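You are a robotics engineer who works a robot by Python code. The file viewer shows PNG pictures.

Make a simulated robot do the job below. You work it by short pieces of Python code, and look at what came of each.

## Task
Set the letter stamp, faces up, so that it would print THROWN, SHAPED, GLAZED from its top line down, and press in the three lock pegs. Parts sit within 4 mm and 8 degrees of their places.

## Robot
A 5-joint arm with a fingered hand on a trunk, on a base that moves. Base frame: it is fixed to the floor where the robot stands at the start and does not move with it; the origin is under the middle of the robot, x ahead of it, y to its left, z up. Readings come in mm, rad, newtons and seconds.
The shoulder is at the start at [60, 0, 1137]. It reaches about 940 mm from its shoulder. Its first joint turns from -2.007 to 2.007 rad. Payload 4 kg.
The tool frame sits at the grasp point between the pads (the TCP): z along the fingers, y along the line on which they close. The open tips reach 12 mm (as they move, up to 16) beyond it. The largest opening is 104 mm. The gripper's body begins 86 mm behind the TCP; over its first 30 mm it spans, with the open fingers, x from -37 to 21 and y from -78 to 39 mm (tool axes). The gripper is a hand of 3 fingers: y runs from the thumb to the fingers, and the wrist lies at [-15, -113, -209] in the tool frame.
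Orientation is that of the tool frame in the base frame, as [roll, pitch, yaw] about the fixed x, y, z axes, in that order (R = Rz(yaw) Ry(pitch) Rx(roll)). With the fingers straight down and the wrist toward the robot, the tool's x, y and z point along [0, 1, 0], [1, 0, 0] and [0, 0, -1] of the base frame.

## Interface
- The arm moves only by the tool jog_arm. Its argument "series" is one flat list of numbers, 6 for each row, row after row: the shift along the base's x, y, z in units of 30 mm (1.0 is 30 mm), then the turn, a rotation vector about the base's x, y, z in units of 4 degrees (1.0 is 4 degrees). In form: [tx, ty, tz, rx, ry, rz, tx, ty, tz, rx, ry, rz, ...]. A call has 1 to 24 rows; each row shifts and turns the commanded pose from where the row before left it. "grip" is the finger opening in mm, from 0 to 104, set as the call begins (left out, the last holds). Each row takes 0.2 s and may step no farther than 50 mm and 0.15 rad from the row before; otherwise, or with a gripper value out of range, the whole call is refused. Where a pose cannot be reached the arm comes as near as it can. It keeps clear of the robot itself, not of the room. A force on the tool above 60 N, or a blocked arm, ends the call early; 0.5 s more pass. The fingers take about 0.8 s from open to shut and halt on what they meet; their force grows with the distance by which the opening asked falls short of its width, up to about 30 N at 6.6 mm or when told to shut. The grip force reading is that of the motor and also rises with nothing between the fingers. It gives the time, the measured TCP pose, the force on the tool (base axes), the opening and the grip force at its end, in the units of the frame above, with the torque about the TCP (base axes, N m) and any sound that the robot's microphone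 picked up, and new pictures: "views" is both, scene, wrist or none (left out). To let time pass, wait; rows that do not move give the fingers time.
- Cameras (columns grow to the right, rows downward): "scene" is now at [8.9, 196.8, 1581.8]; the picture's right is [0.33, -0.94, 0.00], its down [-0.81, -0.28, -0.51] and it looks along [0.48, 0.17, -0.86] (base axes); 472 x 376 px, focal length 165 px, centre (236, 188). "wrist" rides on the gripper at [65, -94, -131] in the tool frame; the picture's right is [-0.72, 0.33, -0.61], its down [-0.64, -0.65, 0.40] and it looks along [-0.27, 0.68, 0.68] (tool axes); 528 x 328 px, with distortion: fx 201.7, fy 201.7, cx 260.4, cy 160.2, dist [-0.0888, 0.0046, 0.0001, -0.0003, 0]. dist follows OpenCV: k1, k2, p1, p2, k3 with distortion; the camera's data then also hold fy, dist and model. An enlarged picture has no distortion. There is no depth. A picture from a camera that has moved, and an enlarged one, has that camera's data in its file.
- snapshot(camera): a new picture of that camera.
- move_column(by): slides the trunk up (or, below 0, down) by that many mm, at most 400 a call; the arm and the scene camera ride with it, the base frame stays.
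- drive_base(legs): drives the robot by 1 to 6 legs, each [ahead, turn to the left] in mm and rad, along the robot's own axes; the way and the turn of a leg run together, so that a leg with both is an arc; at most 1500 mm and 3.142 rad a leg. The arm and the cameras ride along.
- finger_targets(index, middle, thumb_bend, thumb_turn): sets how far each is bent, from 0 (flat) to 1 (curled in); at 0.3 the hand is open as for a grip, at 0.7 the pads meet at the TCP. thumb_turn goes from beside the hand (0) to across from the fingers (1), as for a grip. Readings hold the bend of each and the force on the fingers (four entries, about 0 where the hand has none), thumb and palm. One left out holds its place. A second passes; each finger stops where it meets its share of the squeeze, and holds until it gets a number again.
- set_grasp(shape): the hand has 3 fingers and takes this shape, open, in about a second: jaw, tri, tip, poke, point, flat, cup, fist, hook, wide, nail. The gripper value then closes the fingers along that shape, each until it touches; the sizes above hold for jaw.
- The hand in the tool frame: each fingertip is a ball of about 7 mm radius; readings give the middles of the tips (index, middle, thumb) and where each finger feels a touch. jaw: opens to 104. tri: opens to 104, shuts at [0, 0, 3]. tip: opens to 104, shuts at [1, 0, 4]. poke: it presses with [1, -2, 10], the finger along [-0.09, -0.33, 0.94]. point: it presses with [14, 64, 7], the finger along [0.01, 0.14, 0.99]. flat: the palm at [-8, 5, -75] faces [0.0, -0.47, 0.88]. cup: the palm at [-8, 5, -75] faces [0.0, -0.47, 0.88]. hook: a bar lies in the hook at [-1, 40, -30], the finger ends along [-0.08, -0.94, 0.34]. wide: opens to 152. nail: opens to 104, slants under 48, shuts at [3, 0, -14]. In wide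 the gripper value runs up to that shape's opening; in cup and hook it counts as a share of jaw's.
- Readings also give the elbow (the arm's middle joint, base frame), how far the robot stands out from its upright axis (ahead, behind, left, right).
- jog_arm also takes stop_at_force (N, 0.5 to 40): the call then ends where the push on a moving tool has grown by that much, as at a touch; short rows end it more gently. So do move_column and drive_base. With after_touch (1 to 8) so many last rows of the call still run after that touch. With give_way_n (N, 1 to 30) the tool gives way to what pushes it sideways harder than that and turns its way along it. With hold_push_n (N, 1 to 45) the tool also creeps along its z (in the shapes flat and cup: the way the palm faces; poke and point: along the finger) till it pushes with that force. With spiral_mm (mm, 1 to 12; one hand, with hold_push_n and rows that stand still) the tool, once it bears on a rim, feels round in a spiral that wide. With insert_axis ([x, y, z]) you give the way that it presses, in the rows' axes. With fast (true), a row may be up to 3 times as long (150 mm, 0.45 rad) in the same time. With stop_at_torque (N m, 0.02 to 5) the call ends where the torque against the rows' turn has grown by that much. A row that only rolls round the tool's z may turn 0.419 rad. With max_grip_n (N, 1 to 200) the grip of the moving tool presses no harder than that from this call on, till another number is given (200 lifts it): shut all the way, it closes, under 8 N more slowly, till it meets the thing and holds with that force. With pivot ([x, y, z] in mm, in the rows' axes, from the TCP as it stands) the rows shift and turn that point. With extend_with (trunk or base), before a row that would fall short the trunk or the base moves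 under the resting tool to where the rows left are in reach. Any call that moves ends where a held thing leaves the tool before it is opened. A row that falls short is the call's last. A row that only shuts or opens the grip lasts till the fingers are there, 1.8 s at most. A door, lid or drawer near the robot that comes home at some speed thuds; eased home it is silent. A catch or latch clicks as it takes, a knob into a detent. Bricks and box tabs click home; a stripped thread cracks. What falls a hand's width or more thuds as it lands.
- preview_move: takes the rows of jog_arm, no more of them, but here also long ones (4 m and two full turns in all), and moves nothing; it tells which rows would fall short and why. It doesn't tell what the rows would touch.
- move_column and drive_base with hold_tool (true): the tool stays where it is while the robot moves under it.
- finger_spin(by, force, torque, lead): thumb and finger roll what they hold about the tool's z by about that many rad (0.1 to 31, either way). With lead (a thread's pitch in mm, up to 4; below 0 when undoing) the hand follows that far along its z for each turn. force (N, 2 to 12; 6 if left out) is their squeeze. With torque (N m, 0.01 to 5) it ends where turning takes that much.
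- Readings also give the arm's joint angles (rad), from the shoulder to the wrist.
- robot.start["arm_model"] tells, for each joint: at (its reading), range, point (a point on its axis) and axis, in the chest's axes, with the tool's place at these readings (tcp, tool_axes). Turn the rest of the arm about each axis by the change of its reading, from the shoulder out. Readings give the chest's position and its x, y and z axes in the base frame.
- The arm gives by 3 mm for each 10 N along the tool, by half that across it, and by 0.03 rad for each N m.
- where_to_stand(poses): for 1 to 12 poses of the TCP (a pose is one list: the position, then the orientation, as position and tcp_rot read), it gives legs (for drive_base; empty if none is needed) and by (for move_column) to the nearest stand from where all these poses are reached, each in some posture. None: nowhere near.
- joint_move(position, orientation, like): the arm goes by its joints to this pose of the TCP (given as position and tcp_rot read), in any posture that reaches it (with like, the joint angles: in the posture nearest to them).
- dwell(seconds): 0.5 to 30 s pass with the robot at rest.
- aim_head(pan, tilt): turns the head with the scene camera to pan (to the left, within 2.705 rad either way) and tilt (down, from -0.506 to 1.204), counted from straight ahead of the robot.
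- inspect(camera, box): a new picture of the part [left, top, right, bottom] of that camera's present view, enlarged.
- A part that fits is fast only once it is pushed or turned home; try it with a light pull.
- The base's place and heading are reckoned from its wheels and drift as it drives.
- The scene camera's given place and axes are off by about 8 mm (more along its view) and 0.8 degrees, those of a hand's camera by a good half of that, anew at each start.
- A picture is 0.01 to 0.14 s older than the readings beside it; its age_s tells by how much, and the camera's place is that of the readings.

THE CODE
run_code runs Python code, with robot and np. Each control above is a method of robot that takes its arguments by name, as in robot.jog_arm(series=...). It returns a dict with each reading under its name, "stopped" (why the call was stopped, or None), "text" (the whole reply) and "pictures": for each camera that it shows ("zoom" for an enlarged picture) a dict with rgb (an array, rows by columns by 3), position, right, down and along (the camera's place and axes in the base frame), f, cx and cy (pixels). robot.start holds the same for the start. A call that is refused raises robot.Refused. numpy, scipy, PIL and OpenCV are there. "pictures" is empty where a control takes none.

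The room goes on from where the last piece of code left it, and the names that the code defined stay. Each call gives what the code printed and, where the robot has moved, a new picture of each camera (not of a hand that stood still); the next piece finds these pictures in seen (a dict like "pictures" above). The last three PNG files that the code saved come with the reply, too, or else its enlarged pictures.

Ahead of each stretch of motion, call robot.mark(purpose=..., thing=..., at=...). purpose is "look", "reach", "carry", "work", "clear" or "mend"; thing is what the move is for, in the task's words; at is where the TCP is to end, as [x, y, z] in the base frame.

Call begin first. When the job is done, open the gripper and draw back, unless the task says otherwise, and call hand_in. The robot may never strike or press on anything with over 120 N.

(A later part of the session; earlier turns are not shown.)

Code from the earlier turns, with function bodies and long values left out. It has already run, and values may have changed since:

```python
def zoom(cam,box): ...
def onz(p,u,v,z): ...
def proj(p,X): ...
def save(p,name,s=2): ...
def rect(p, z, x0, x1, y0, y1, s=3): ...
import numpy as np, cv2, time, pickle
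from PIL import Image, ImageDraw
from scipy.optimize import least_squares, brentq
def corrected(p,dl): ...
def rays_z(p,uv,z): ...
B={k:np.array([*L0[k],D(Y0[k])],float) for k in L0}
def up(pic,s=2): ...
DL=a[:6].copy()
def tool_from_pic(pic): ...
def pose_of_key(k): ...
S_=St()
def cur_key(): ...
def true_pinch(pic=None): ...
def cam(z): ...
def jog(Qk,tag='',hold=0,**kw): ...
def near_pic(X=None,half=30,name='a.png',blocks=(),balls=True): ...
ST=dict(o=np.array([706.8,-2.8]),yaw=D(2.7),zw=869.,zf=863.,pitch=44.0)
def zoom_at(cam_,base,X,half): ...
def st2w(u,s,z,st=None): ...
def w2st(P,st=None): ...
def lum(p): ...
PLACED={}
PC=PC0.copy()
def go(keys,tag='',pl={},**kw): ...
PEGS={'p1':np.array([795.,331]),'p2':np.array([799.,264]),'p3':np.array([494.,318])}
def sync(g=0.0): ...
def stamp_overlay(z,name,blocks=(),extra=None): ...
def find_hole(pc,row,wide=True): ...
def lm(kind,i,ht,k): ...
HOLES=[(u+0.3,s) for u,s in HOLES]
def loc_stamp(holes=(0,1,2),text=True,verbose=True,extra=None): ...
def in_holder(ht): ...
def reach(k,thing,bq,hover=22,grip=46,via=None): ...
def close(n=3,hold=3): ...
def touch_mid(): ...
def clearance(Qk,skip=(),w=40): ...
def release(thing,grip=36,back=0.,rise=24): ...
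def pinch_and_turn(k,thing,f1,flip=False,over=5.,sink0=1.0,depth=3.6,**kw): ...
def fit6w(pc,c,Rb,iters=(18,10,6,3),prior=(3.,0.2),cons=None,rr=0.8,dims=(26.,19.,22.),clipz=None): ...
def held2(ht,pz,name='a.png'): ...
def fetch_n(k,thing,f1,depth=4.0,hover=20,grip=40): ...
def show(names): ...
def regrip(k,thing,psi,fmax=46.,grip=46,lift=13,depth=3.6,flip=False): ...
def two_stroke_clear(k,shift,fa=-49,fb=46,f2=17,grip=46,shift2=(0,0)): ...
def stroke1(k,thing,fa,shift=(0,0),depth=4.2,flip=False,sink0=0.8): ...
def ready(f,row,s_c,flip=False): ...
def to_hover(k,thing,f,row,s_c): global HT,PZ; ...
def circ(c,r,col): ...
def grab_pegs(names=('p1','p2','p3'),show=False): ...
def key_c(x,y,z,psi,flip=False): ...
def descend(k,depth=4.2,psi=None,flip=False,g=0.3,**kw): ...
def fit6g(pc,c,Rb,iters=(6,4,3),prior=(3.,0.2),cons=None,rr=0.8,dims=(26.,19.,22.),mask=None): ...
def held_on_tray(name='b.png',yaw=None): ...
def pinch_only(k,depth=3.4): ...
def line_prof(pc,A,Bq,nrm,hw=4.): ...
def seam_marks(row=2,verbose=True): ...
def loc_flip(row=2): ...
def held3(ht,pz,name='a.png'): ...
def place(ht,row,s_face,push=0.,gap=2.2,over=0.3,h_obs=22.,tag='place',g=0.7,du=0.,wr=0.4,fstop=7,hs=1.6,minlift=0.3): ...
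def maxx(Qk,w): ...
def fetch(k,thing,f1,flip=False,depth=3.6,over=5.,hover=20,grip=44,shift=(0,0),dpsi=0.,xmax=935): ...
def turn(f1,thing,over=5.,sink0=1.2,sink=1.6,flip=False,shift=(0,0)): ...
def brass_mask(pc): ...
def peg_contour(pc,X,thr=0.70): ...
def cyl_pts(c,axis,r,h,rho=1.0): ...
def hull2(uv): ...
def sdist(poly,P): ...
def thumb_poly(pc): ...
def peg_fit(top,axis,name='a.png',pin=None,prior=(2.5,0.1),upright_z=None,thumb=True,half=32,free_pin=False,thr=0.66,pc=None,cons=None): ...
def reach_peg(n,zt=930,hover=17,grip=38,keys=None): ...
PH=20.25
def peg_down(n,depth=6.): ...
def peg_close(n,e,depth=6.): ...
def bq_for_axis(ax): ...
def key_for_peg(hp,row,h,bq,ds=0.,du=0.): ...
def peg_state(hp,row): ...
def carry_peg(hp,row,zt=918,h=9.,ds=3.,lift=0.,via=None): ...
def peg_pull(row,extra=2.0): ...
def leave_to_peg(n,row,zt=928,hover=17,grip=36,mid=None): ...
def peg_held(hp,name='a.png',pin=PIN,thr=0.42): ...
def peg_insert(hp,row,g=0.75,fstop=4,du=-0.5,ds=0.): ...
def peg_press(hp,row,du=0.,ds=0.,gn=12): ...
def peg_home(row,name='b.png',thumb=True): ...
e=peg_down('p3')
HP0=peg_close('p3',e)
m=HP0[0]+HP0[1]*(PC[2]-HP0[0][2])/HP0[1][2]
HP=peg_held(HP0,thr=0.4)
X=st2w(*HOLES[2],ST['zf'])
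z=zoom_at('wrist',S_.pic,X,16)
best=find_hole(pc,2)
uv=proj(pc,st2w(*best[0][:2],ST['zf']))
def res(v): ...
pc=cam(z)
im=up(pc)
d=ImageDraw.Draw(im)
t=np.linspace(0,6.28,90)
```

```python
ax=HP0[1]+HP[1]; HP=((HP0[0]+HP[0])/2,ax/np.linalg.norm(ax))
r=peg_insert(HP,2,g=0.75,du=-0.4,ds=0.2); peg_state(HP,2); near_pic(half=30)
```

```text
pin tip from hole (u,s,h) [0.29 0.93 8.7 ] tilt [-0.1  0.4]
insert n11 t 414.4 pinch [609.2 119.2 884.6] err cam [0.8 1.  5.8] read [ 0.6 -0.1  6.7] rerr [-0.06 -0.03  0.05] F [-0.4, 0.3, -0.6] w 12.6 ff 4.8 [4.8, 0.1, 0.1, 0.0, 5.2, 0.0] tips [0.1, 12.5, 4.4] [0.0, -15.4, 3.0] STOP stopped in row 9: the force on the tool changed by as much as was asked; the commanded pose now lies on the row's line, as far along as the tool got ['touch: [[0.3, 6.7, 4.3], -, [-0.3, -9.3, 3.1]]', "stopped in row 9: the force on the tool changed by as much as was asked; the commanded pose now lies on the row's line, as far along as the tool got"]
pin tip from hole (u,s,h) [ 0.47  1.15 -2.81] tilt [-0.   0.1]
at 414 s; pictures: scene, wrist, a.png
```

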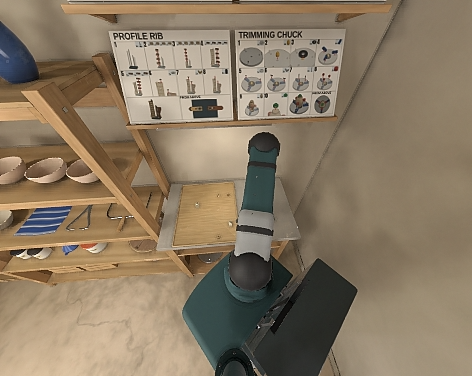

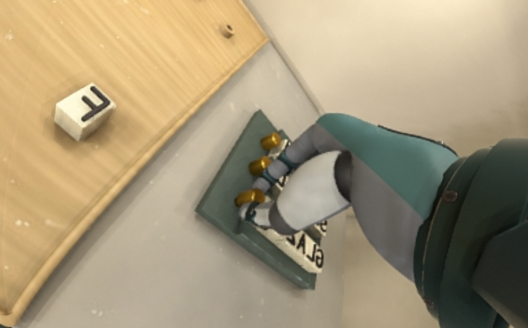

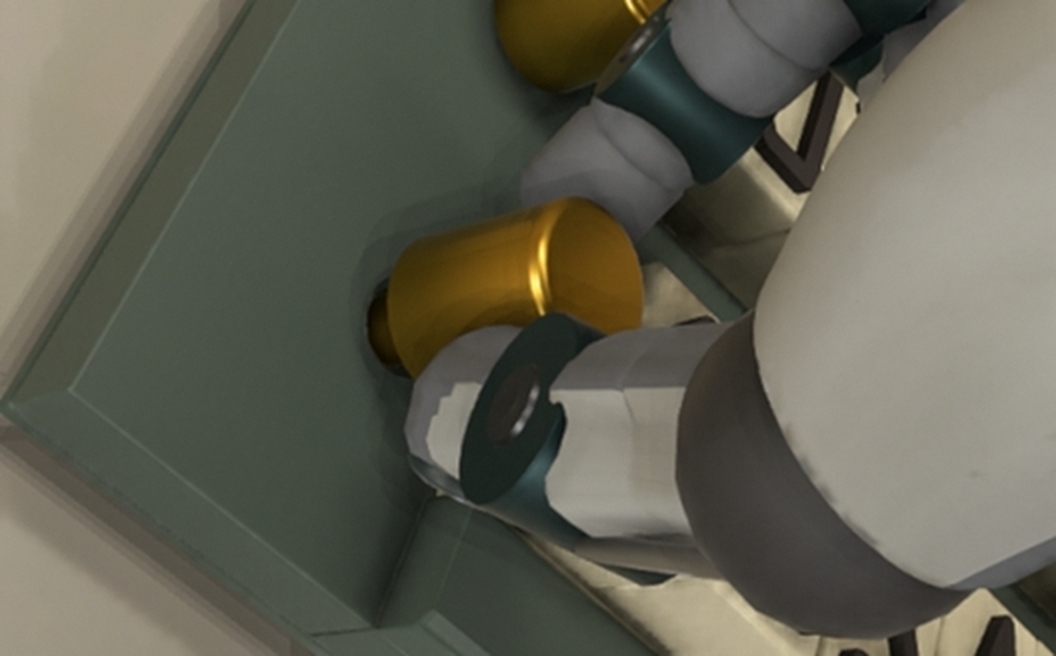

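```python
robot.mark(purpose='work',thing='press in the lock peg',at=list(st2w(*HOLES[2],ST['zf']+13)))
sync(); k0=cur_key(); d=np.r_[st2w(-0.3,0,0)-st2w(0,0,0),0,0]
r=jog([k0+d+[0,0,-h,0,0] for h in np.r_[0.2,np.linspace(0,10.3,8)[1:]]],'press',hold=1,stop_at_force=14,grip=0,max_grip_n=12); peg_state(HP,2); near_pic(half=30)
```

```text
press n9 t 416.4 pinch [607.9 117.9 879.2] err cam [-0.2 -1.2  3.6] read [-0.3 -1.4  3.7] rerr [-0.   -0.09 -0.08] F [-0.3, -0.1, 8.8] w 12.7 ff 12.3 [11.8, 0.0, 0.0, 0.0, 13.3, 0.0] tips [1.0, 11.2, 5.0] [0.0, -15.4, 3.0]  ['touch: [[1.6, 7.7, 4.3], -, [-0.7, -9.9, 3.2]]', 'heard: snap']
pin tip from hole (u,s,h) [-0.88 -0.07 -8.2 ] tilt [-0.1  0. ]
at 416 s; pictures: scene, wrist, a.png
```

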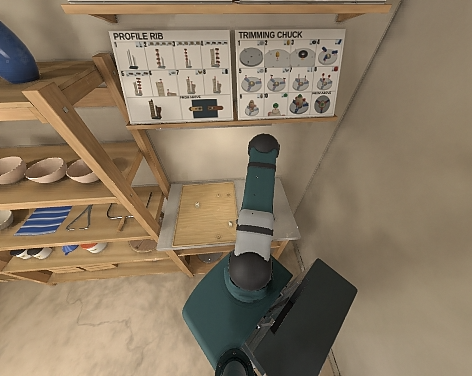

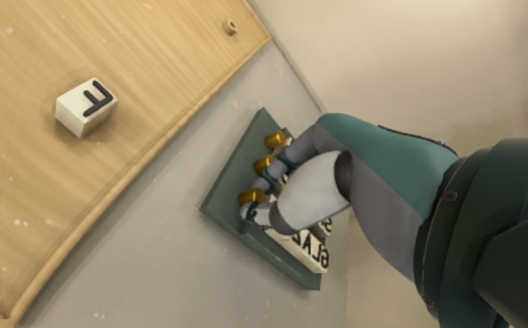

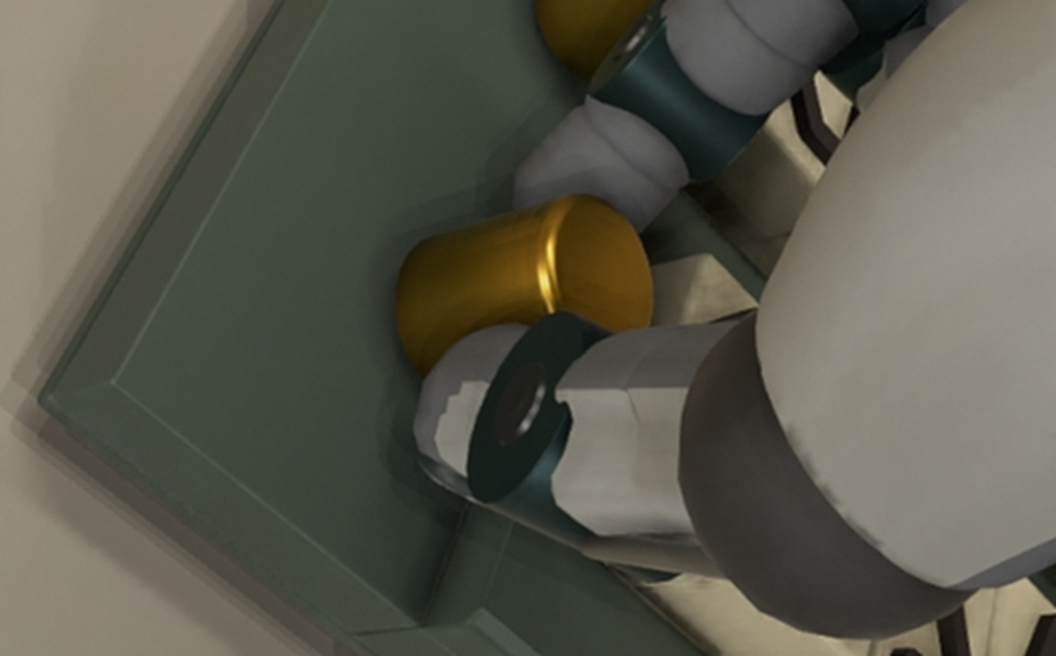

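```python
r=peg_pull(2,extra=2.8); near_pic(half=30); peg_state(HP,2)
```

```text
pull n5 t 417.4 pinch [608.2 118.5 880.8] err cam [ 0.4 -1.2 -1.6] read [-0.2 -0.2  0.3] rerr [-0.02  0.02 -0.2 ] F [-1.0, -0.7, -6.0] w 11.0 ff 7.3 [5.9, 0.0, 0.1, 0.0, 6.3, 0.1] tips [1.9, 11.3, 3.5] [1.5, -15.1, 2.5]  ['mean force: [-0.62, 0.07, -5.93]', 'touch: [[1.4, 7.1, 3.5], -, [0.4, -9.2, 3.0]]']
pin tip from hole (u,s,h) [-0.58  0.5  -6.63] tilt [0. 0.]
at 417 s; pictures: scene, wrist, a.png
```

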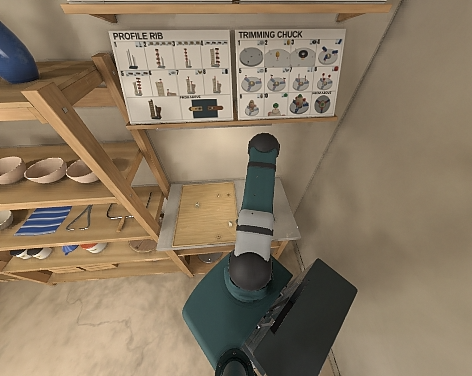

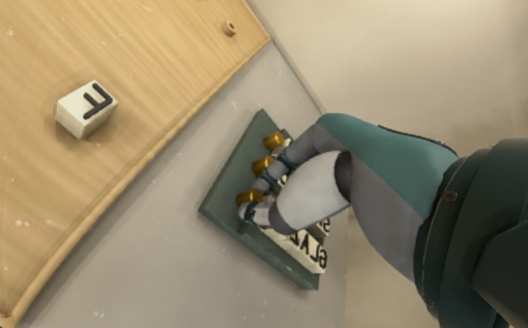

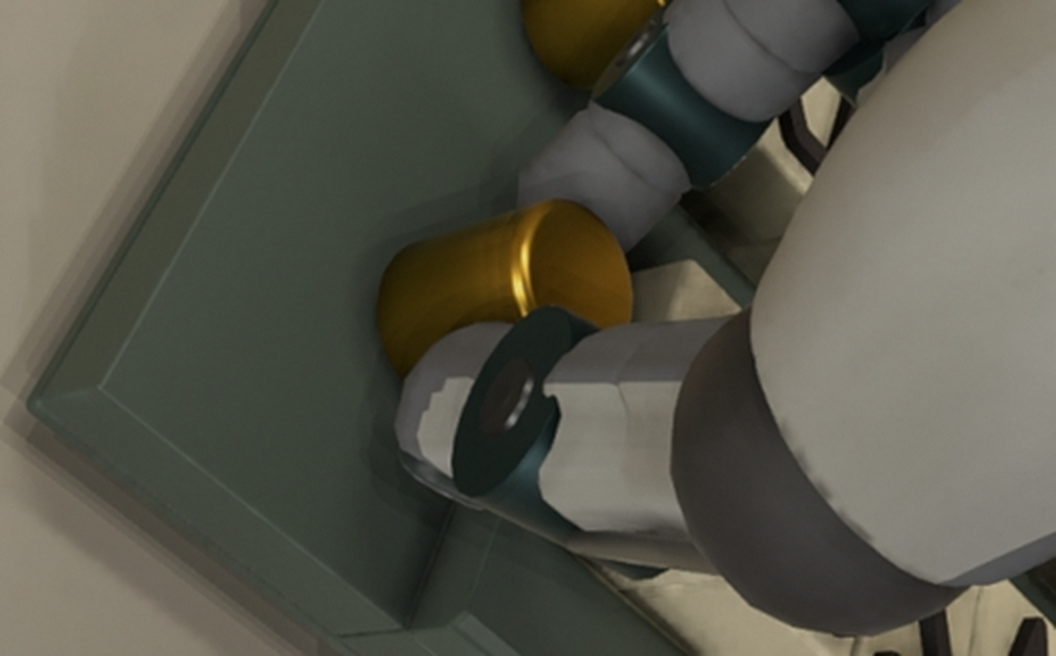

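```python
Cs=st2w([13,13,-102,-102,0,-88],[0,134,134,0,60,60],[888]*6)
p0,R0=tool_from_pic(S_.pic); base=S_.pic
def view_from(k):
    p,R=pose_of_key(k); M=R@R0.T; q=dict(base); q['position']=p+M@(np.array(base['position'])-p0)
    for n in('right','down','along'): q[n]=M@np.array(base[n])
    return proj(q,Cs).round(0).tolist()
for P in ((640,100,1000),(640,60,1010),(620,90,1020),(660,80,1030),(640,250,980),(600,200,1000)):
    print(P,view_from(np.r_[P,S_.bq]))
```

```text
(640, 100, 1000) [[260.0, 215.0], [198.0, 162.0], [147.0, 239.0], [235.0, 289.0], [232.0, 200.0], [205.0, 259.0]]
(640, 60, 1010) [[238.0, 196.0], [167.0, 144.0], [111.0, 224.0], [213.0, 271.0], [206.0, 182.0], [178.0, 242.0]]
(620, 90, 1020) [[251.0, 201.0], [191.0, 152.0], [145.0, 221.0], [228.0, 268.0], [224.0, 187.0], [200.0, 240.0]]
(660, 80, 1030) [[235.0, 218.0], [168.0, 168.0], [111.0, 248.0], [207.0, 293.0], [204.0, 205.0], [174.0, 265.0]]
(640, 250, 980) [[310.0, 311.0], [272.0, 253.0], [227.0, 330.0], [282.0, 387.0], [291.0, 294.0], [265.0, 354.0]]
(600, 200, 1000) [[298.0, 255.0], [258.0, 204.0], [220.0, 264.0], [275.0, 319.0], [279.0, 240.0], [257.0, 288.0]]
at 417 s; pictures: none, as the robot has not moved
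```

```python
PEGS['h2']=st2w(*HOLES[2],0)[:2]
sync(); k0=cur_key(); robot.mark(purpose='clear',thing='letter stamp',at=[628,72,1020])
jog([k0+[0,y_,h,0,0] for y_,h in ((0,-0.8),(0,1.5),(0.5,8),(1,18),(1,30))],'release',grip=29)
sync(); k0=cur_key()
go([np.r_[k0[0]+4,k0[1]-8,k0[2]+45,k0[3:]],np.r_[628,72,1020,k0[3:]]],'draw back',pl=dict(v0=20,v1=8,k1=0.7),grip=70)
z=zoom_at('wrist',S_.pic,st2w(-40,65,885),95); pc=cam(z); save(pc,'a.png',2)
x0,x1,y0,y1=585,755,-25,155
zz=zoom_at('wrist',S_.pic,st2w(-40,65,885),105); top=rect(cam(zz),ST['zf']+23,x0,x1,y0,y1,s=5)
Image.fromarray(np.hstack([top,top[:,::-1]])).save('b.png')
```

```text
release n5 t 419.7 pinch [607.3 117.7 911.7] err cam [-0.7 -2.1  0.4] read [-0.8 -1.  -0. ] rerr [-0.13 -0.05 -0.27] F [-0.2, 1.3, 0.8] w 28.3 ff 0.1 [0.1, 0.0, 0.0, 0.0, 0.1, 0.1] tips [-0.8, 22.3, 3.6] [0.8, -23.3, 3.9]  []
draw back n5 t 421.0 pinch [ 629.    72.2 1018.1] err cam [ 1.   0.2 -1.9] read [ 1.7  0.  -2.1] rerr [ 0.2  -0.21 -0.26] F [-1.0, 0.9, -0.6] w 72.4 ff 0.2 [0.1, 0.2, 0.1, 0.1, 0.0, 0.0] tips [0.2, 41.3, 4.7] [-0.5, -42.7, 3.1]  []
at 421 s; pictures: scene, wrist, a.png, b.png
```

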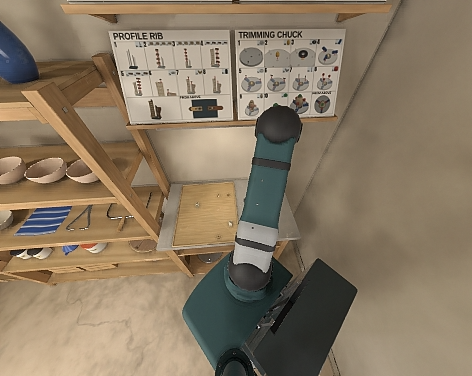

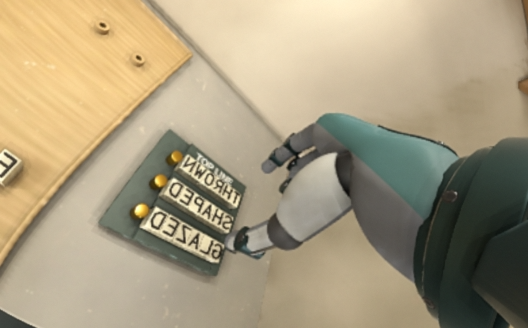

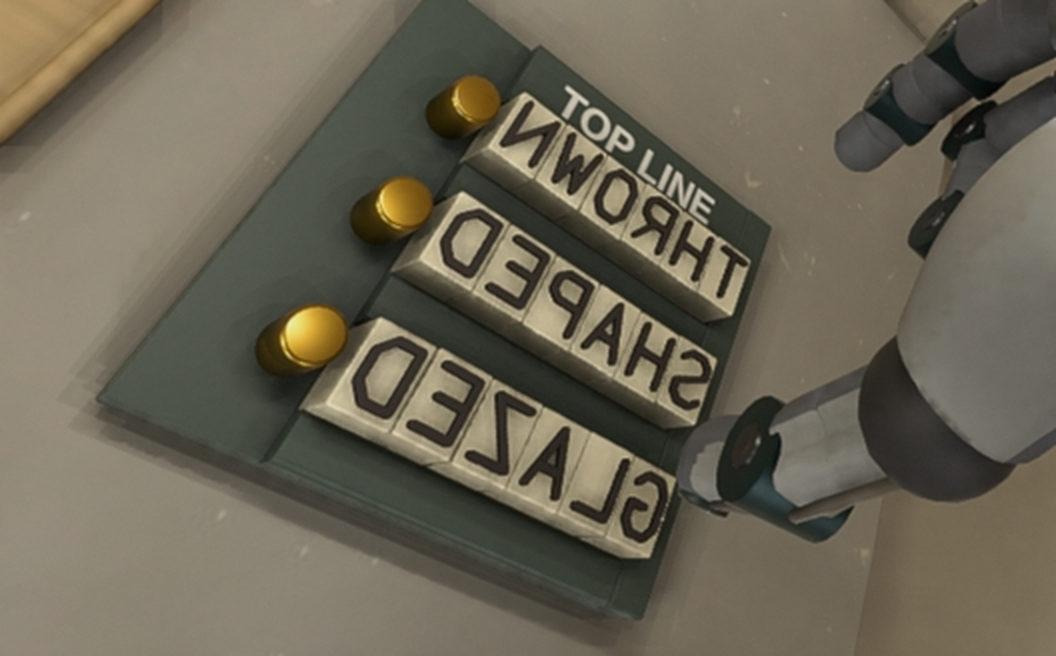

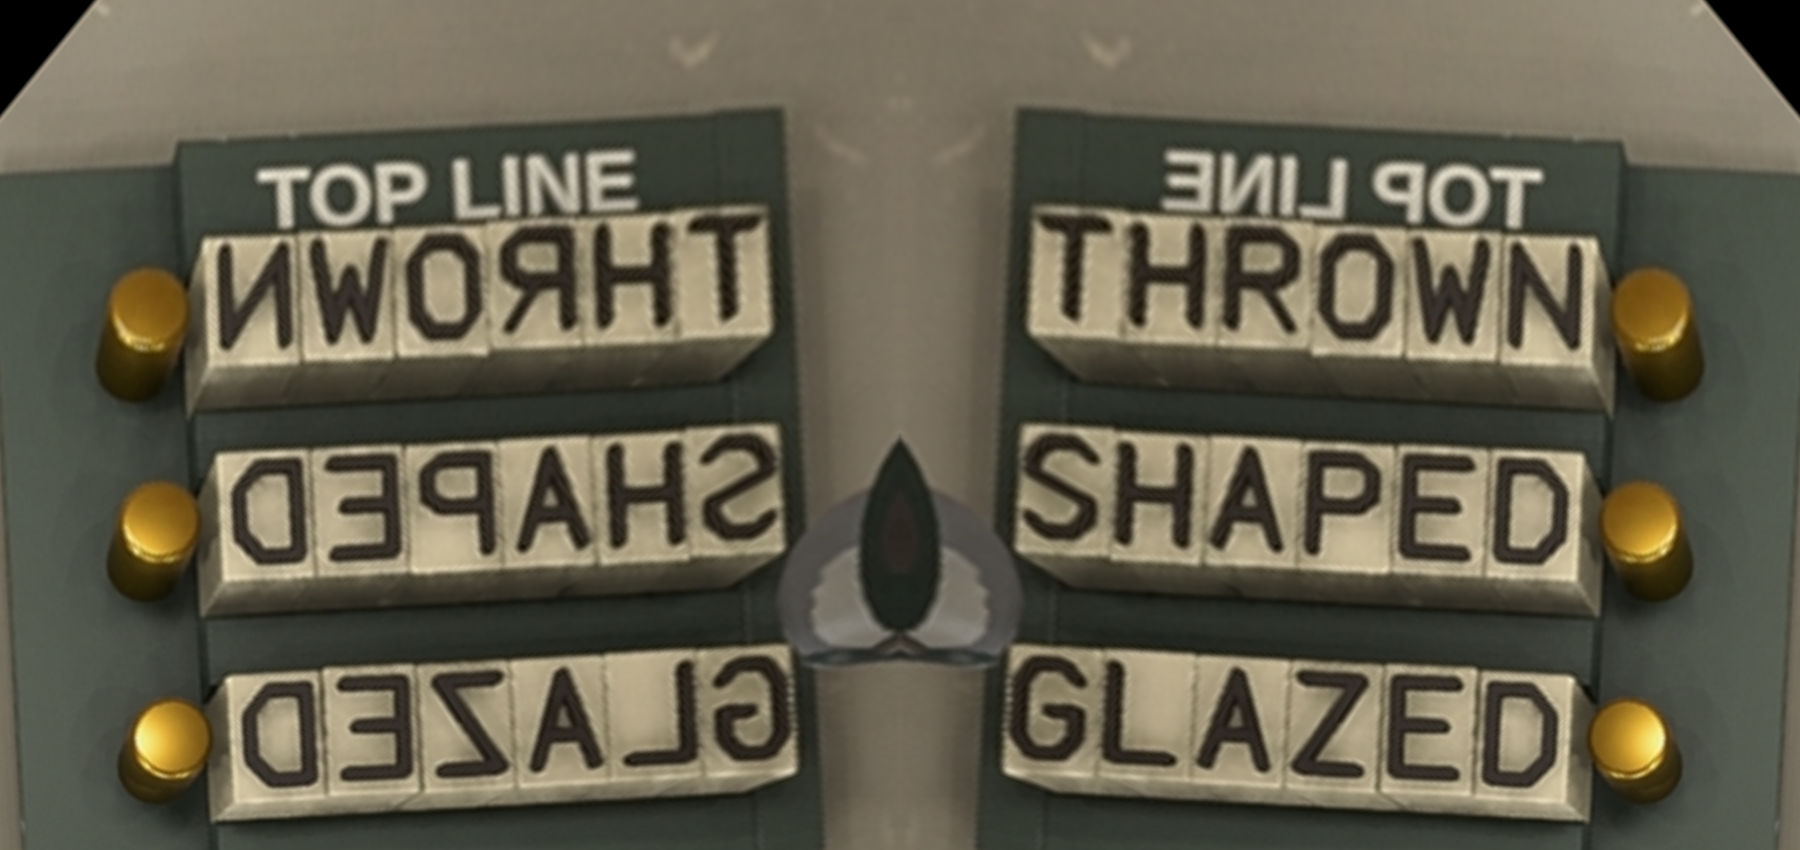

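```python
S_.v=np.zeros(6)
for row in range(3):
    fp=peg_fit(st2w(*HOLES[row],ST['zf']+PH),[0,0,1],prior=(3.,0.02),name=None,thumb=False,thr=0.55,half=24,cons=lambda c,ax:[(c[2]-ST['zf']-PH)/0.05]); print(row,(w2st(fp['c'])-[*HOLES[row],ST['zf']]).round(2))
stamp_overlay(zoom_at('wrist',S_.pic,st2w(-40,70,885),85),'a.png',blocks=[(-ST['pitch']*r_,9.6+19.1*c_,0) for r_ in range(3) for c_ in range(6)])
zs=zoom('scene',[165,175,260,250]); save(zs,'b.png',2)
for k in ('C','F'): print(k,B[k])
print(onz(zs,*proj(zs,[*B['C'][:2],881]),881))
```

```text
peg top [695.53 124.18 886.52] tilt [ 2.9 -1.5] inl 152/170 rms 0.11 
0 [-0.4   0.64 20.25]
peg top [652.47 122.02 886.52] tilt [ 4. -1.] inl 148/182 rms 0.14 
1 [ 0.72  0.85 20.25]
peg top [608.57 119.52 886.52] tilt [ 3.7 -1.3] inl 131/203 rms 0.12 
2 [ 0.85  0.72 20.25]
C [7.11636300e+02 4.64484650e+02 5.58505361e-02]
F [5.71675656e+02 2.49182971e+02 5.97884043e-02]
[711.62135386 464.52546605 881.        ]
at 421 s; pictures: a.png, b.png
```

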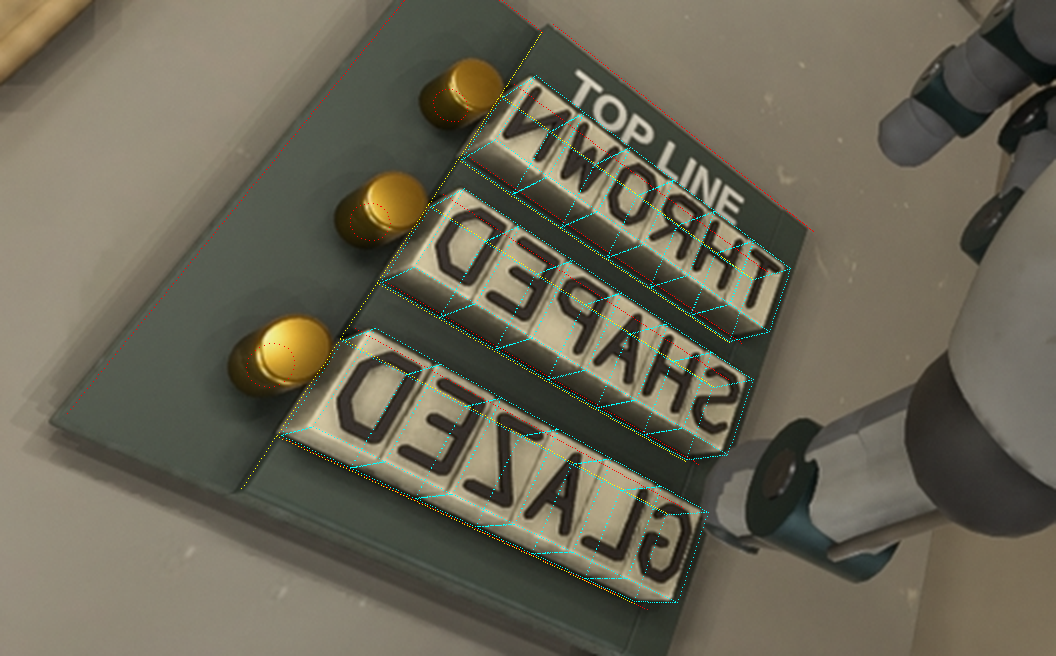

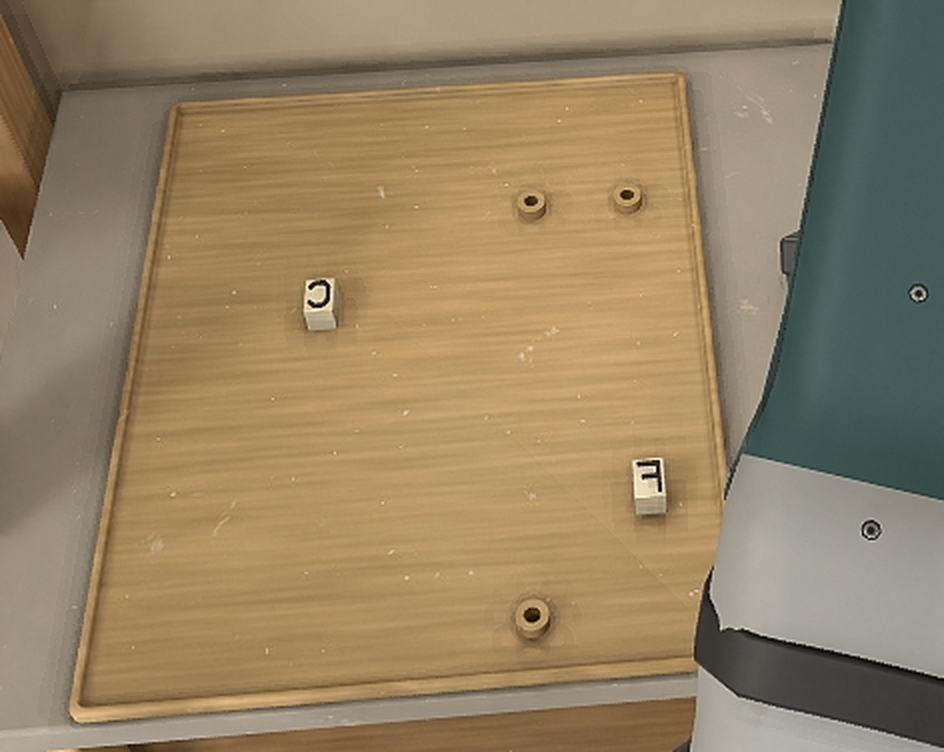

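Request:
hand_in()

```text
Handed in.
```

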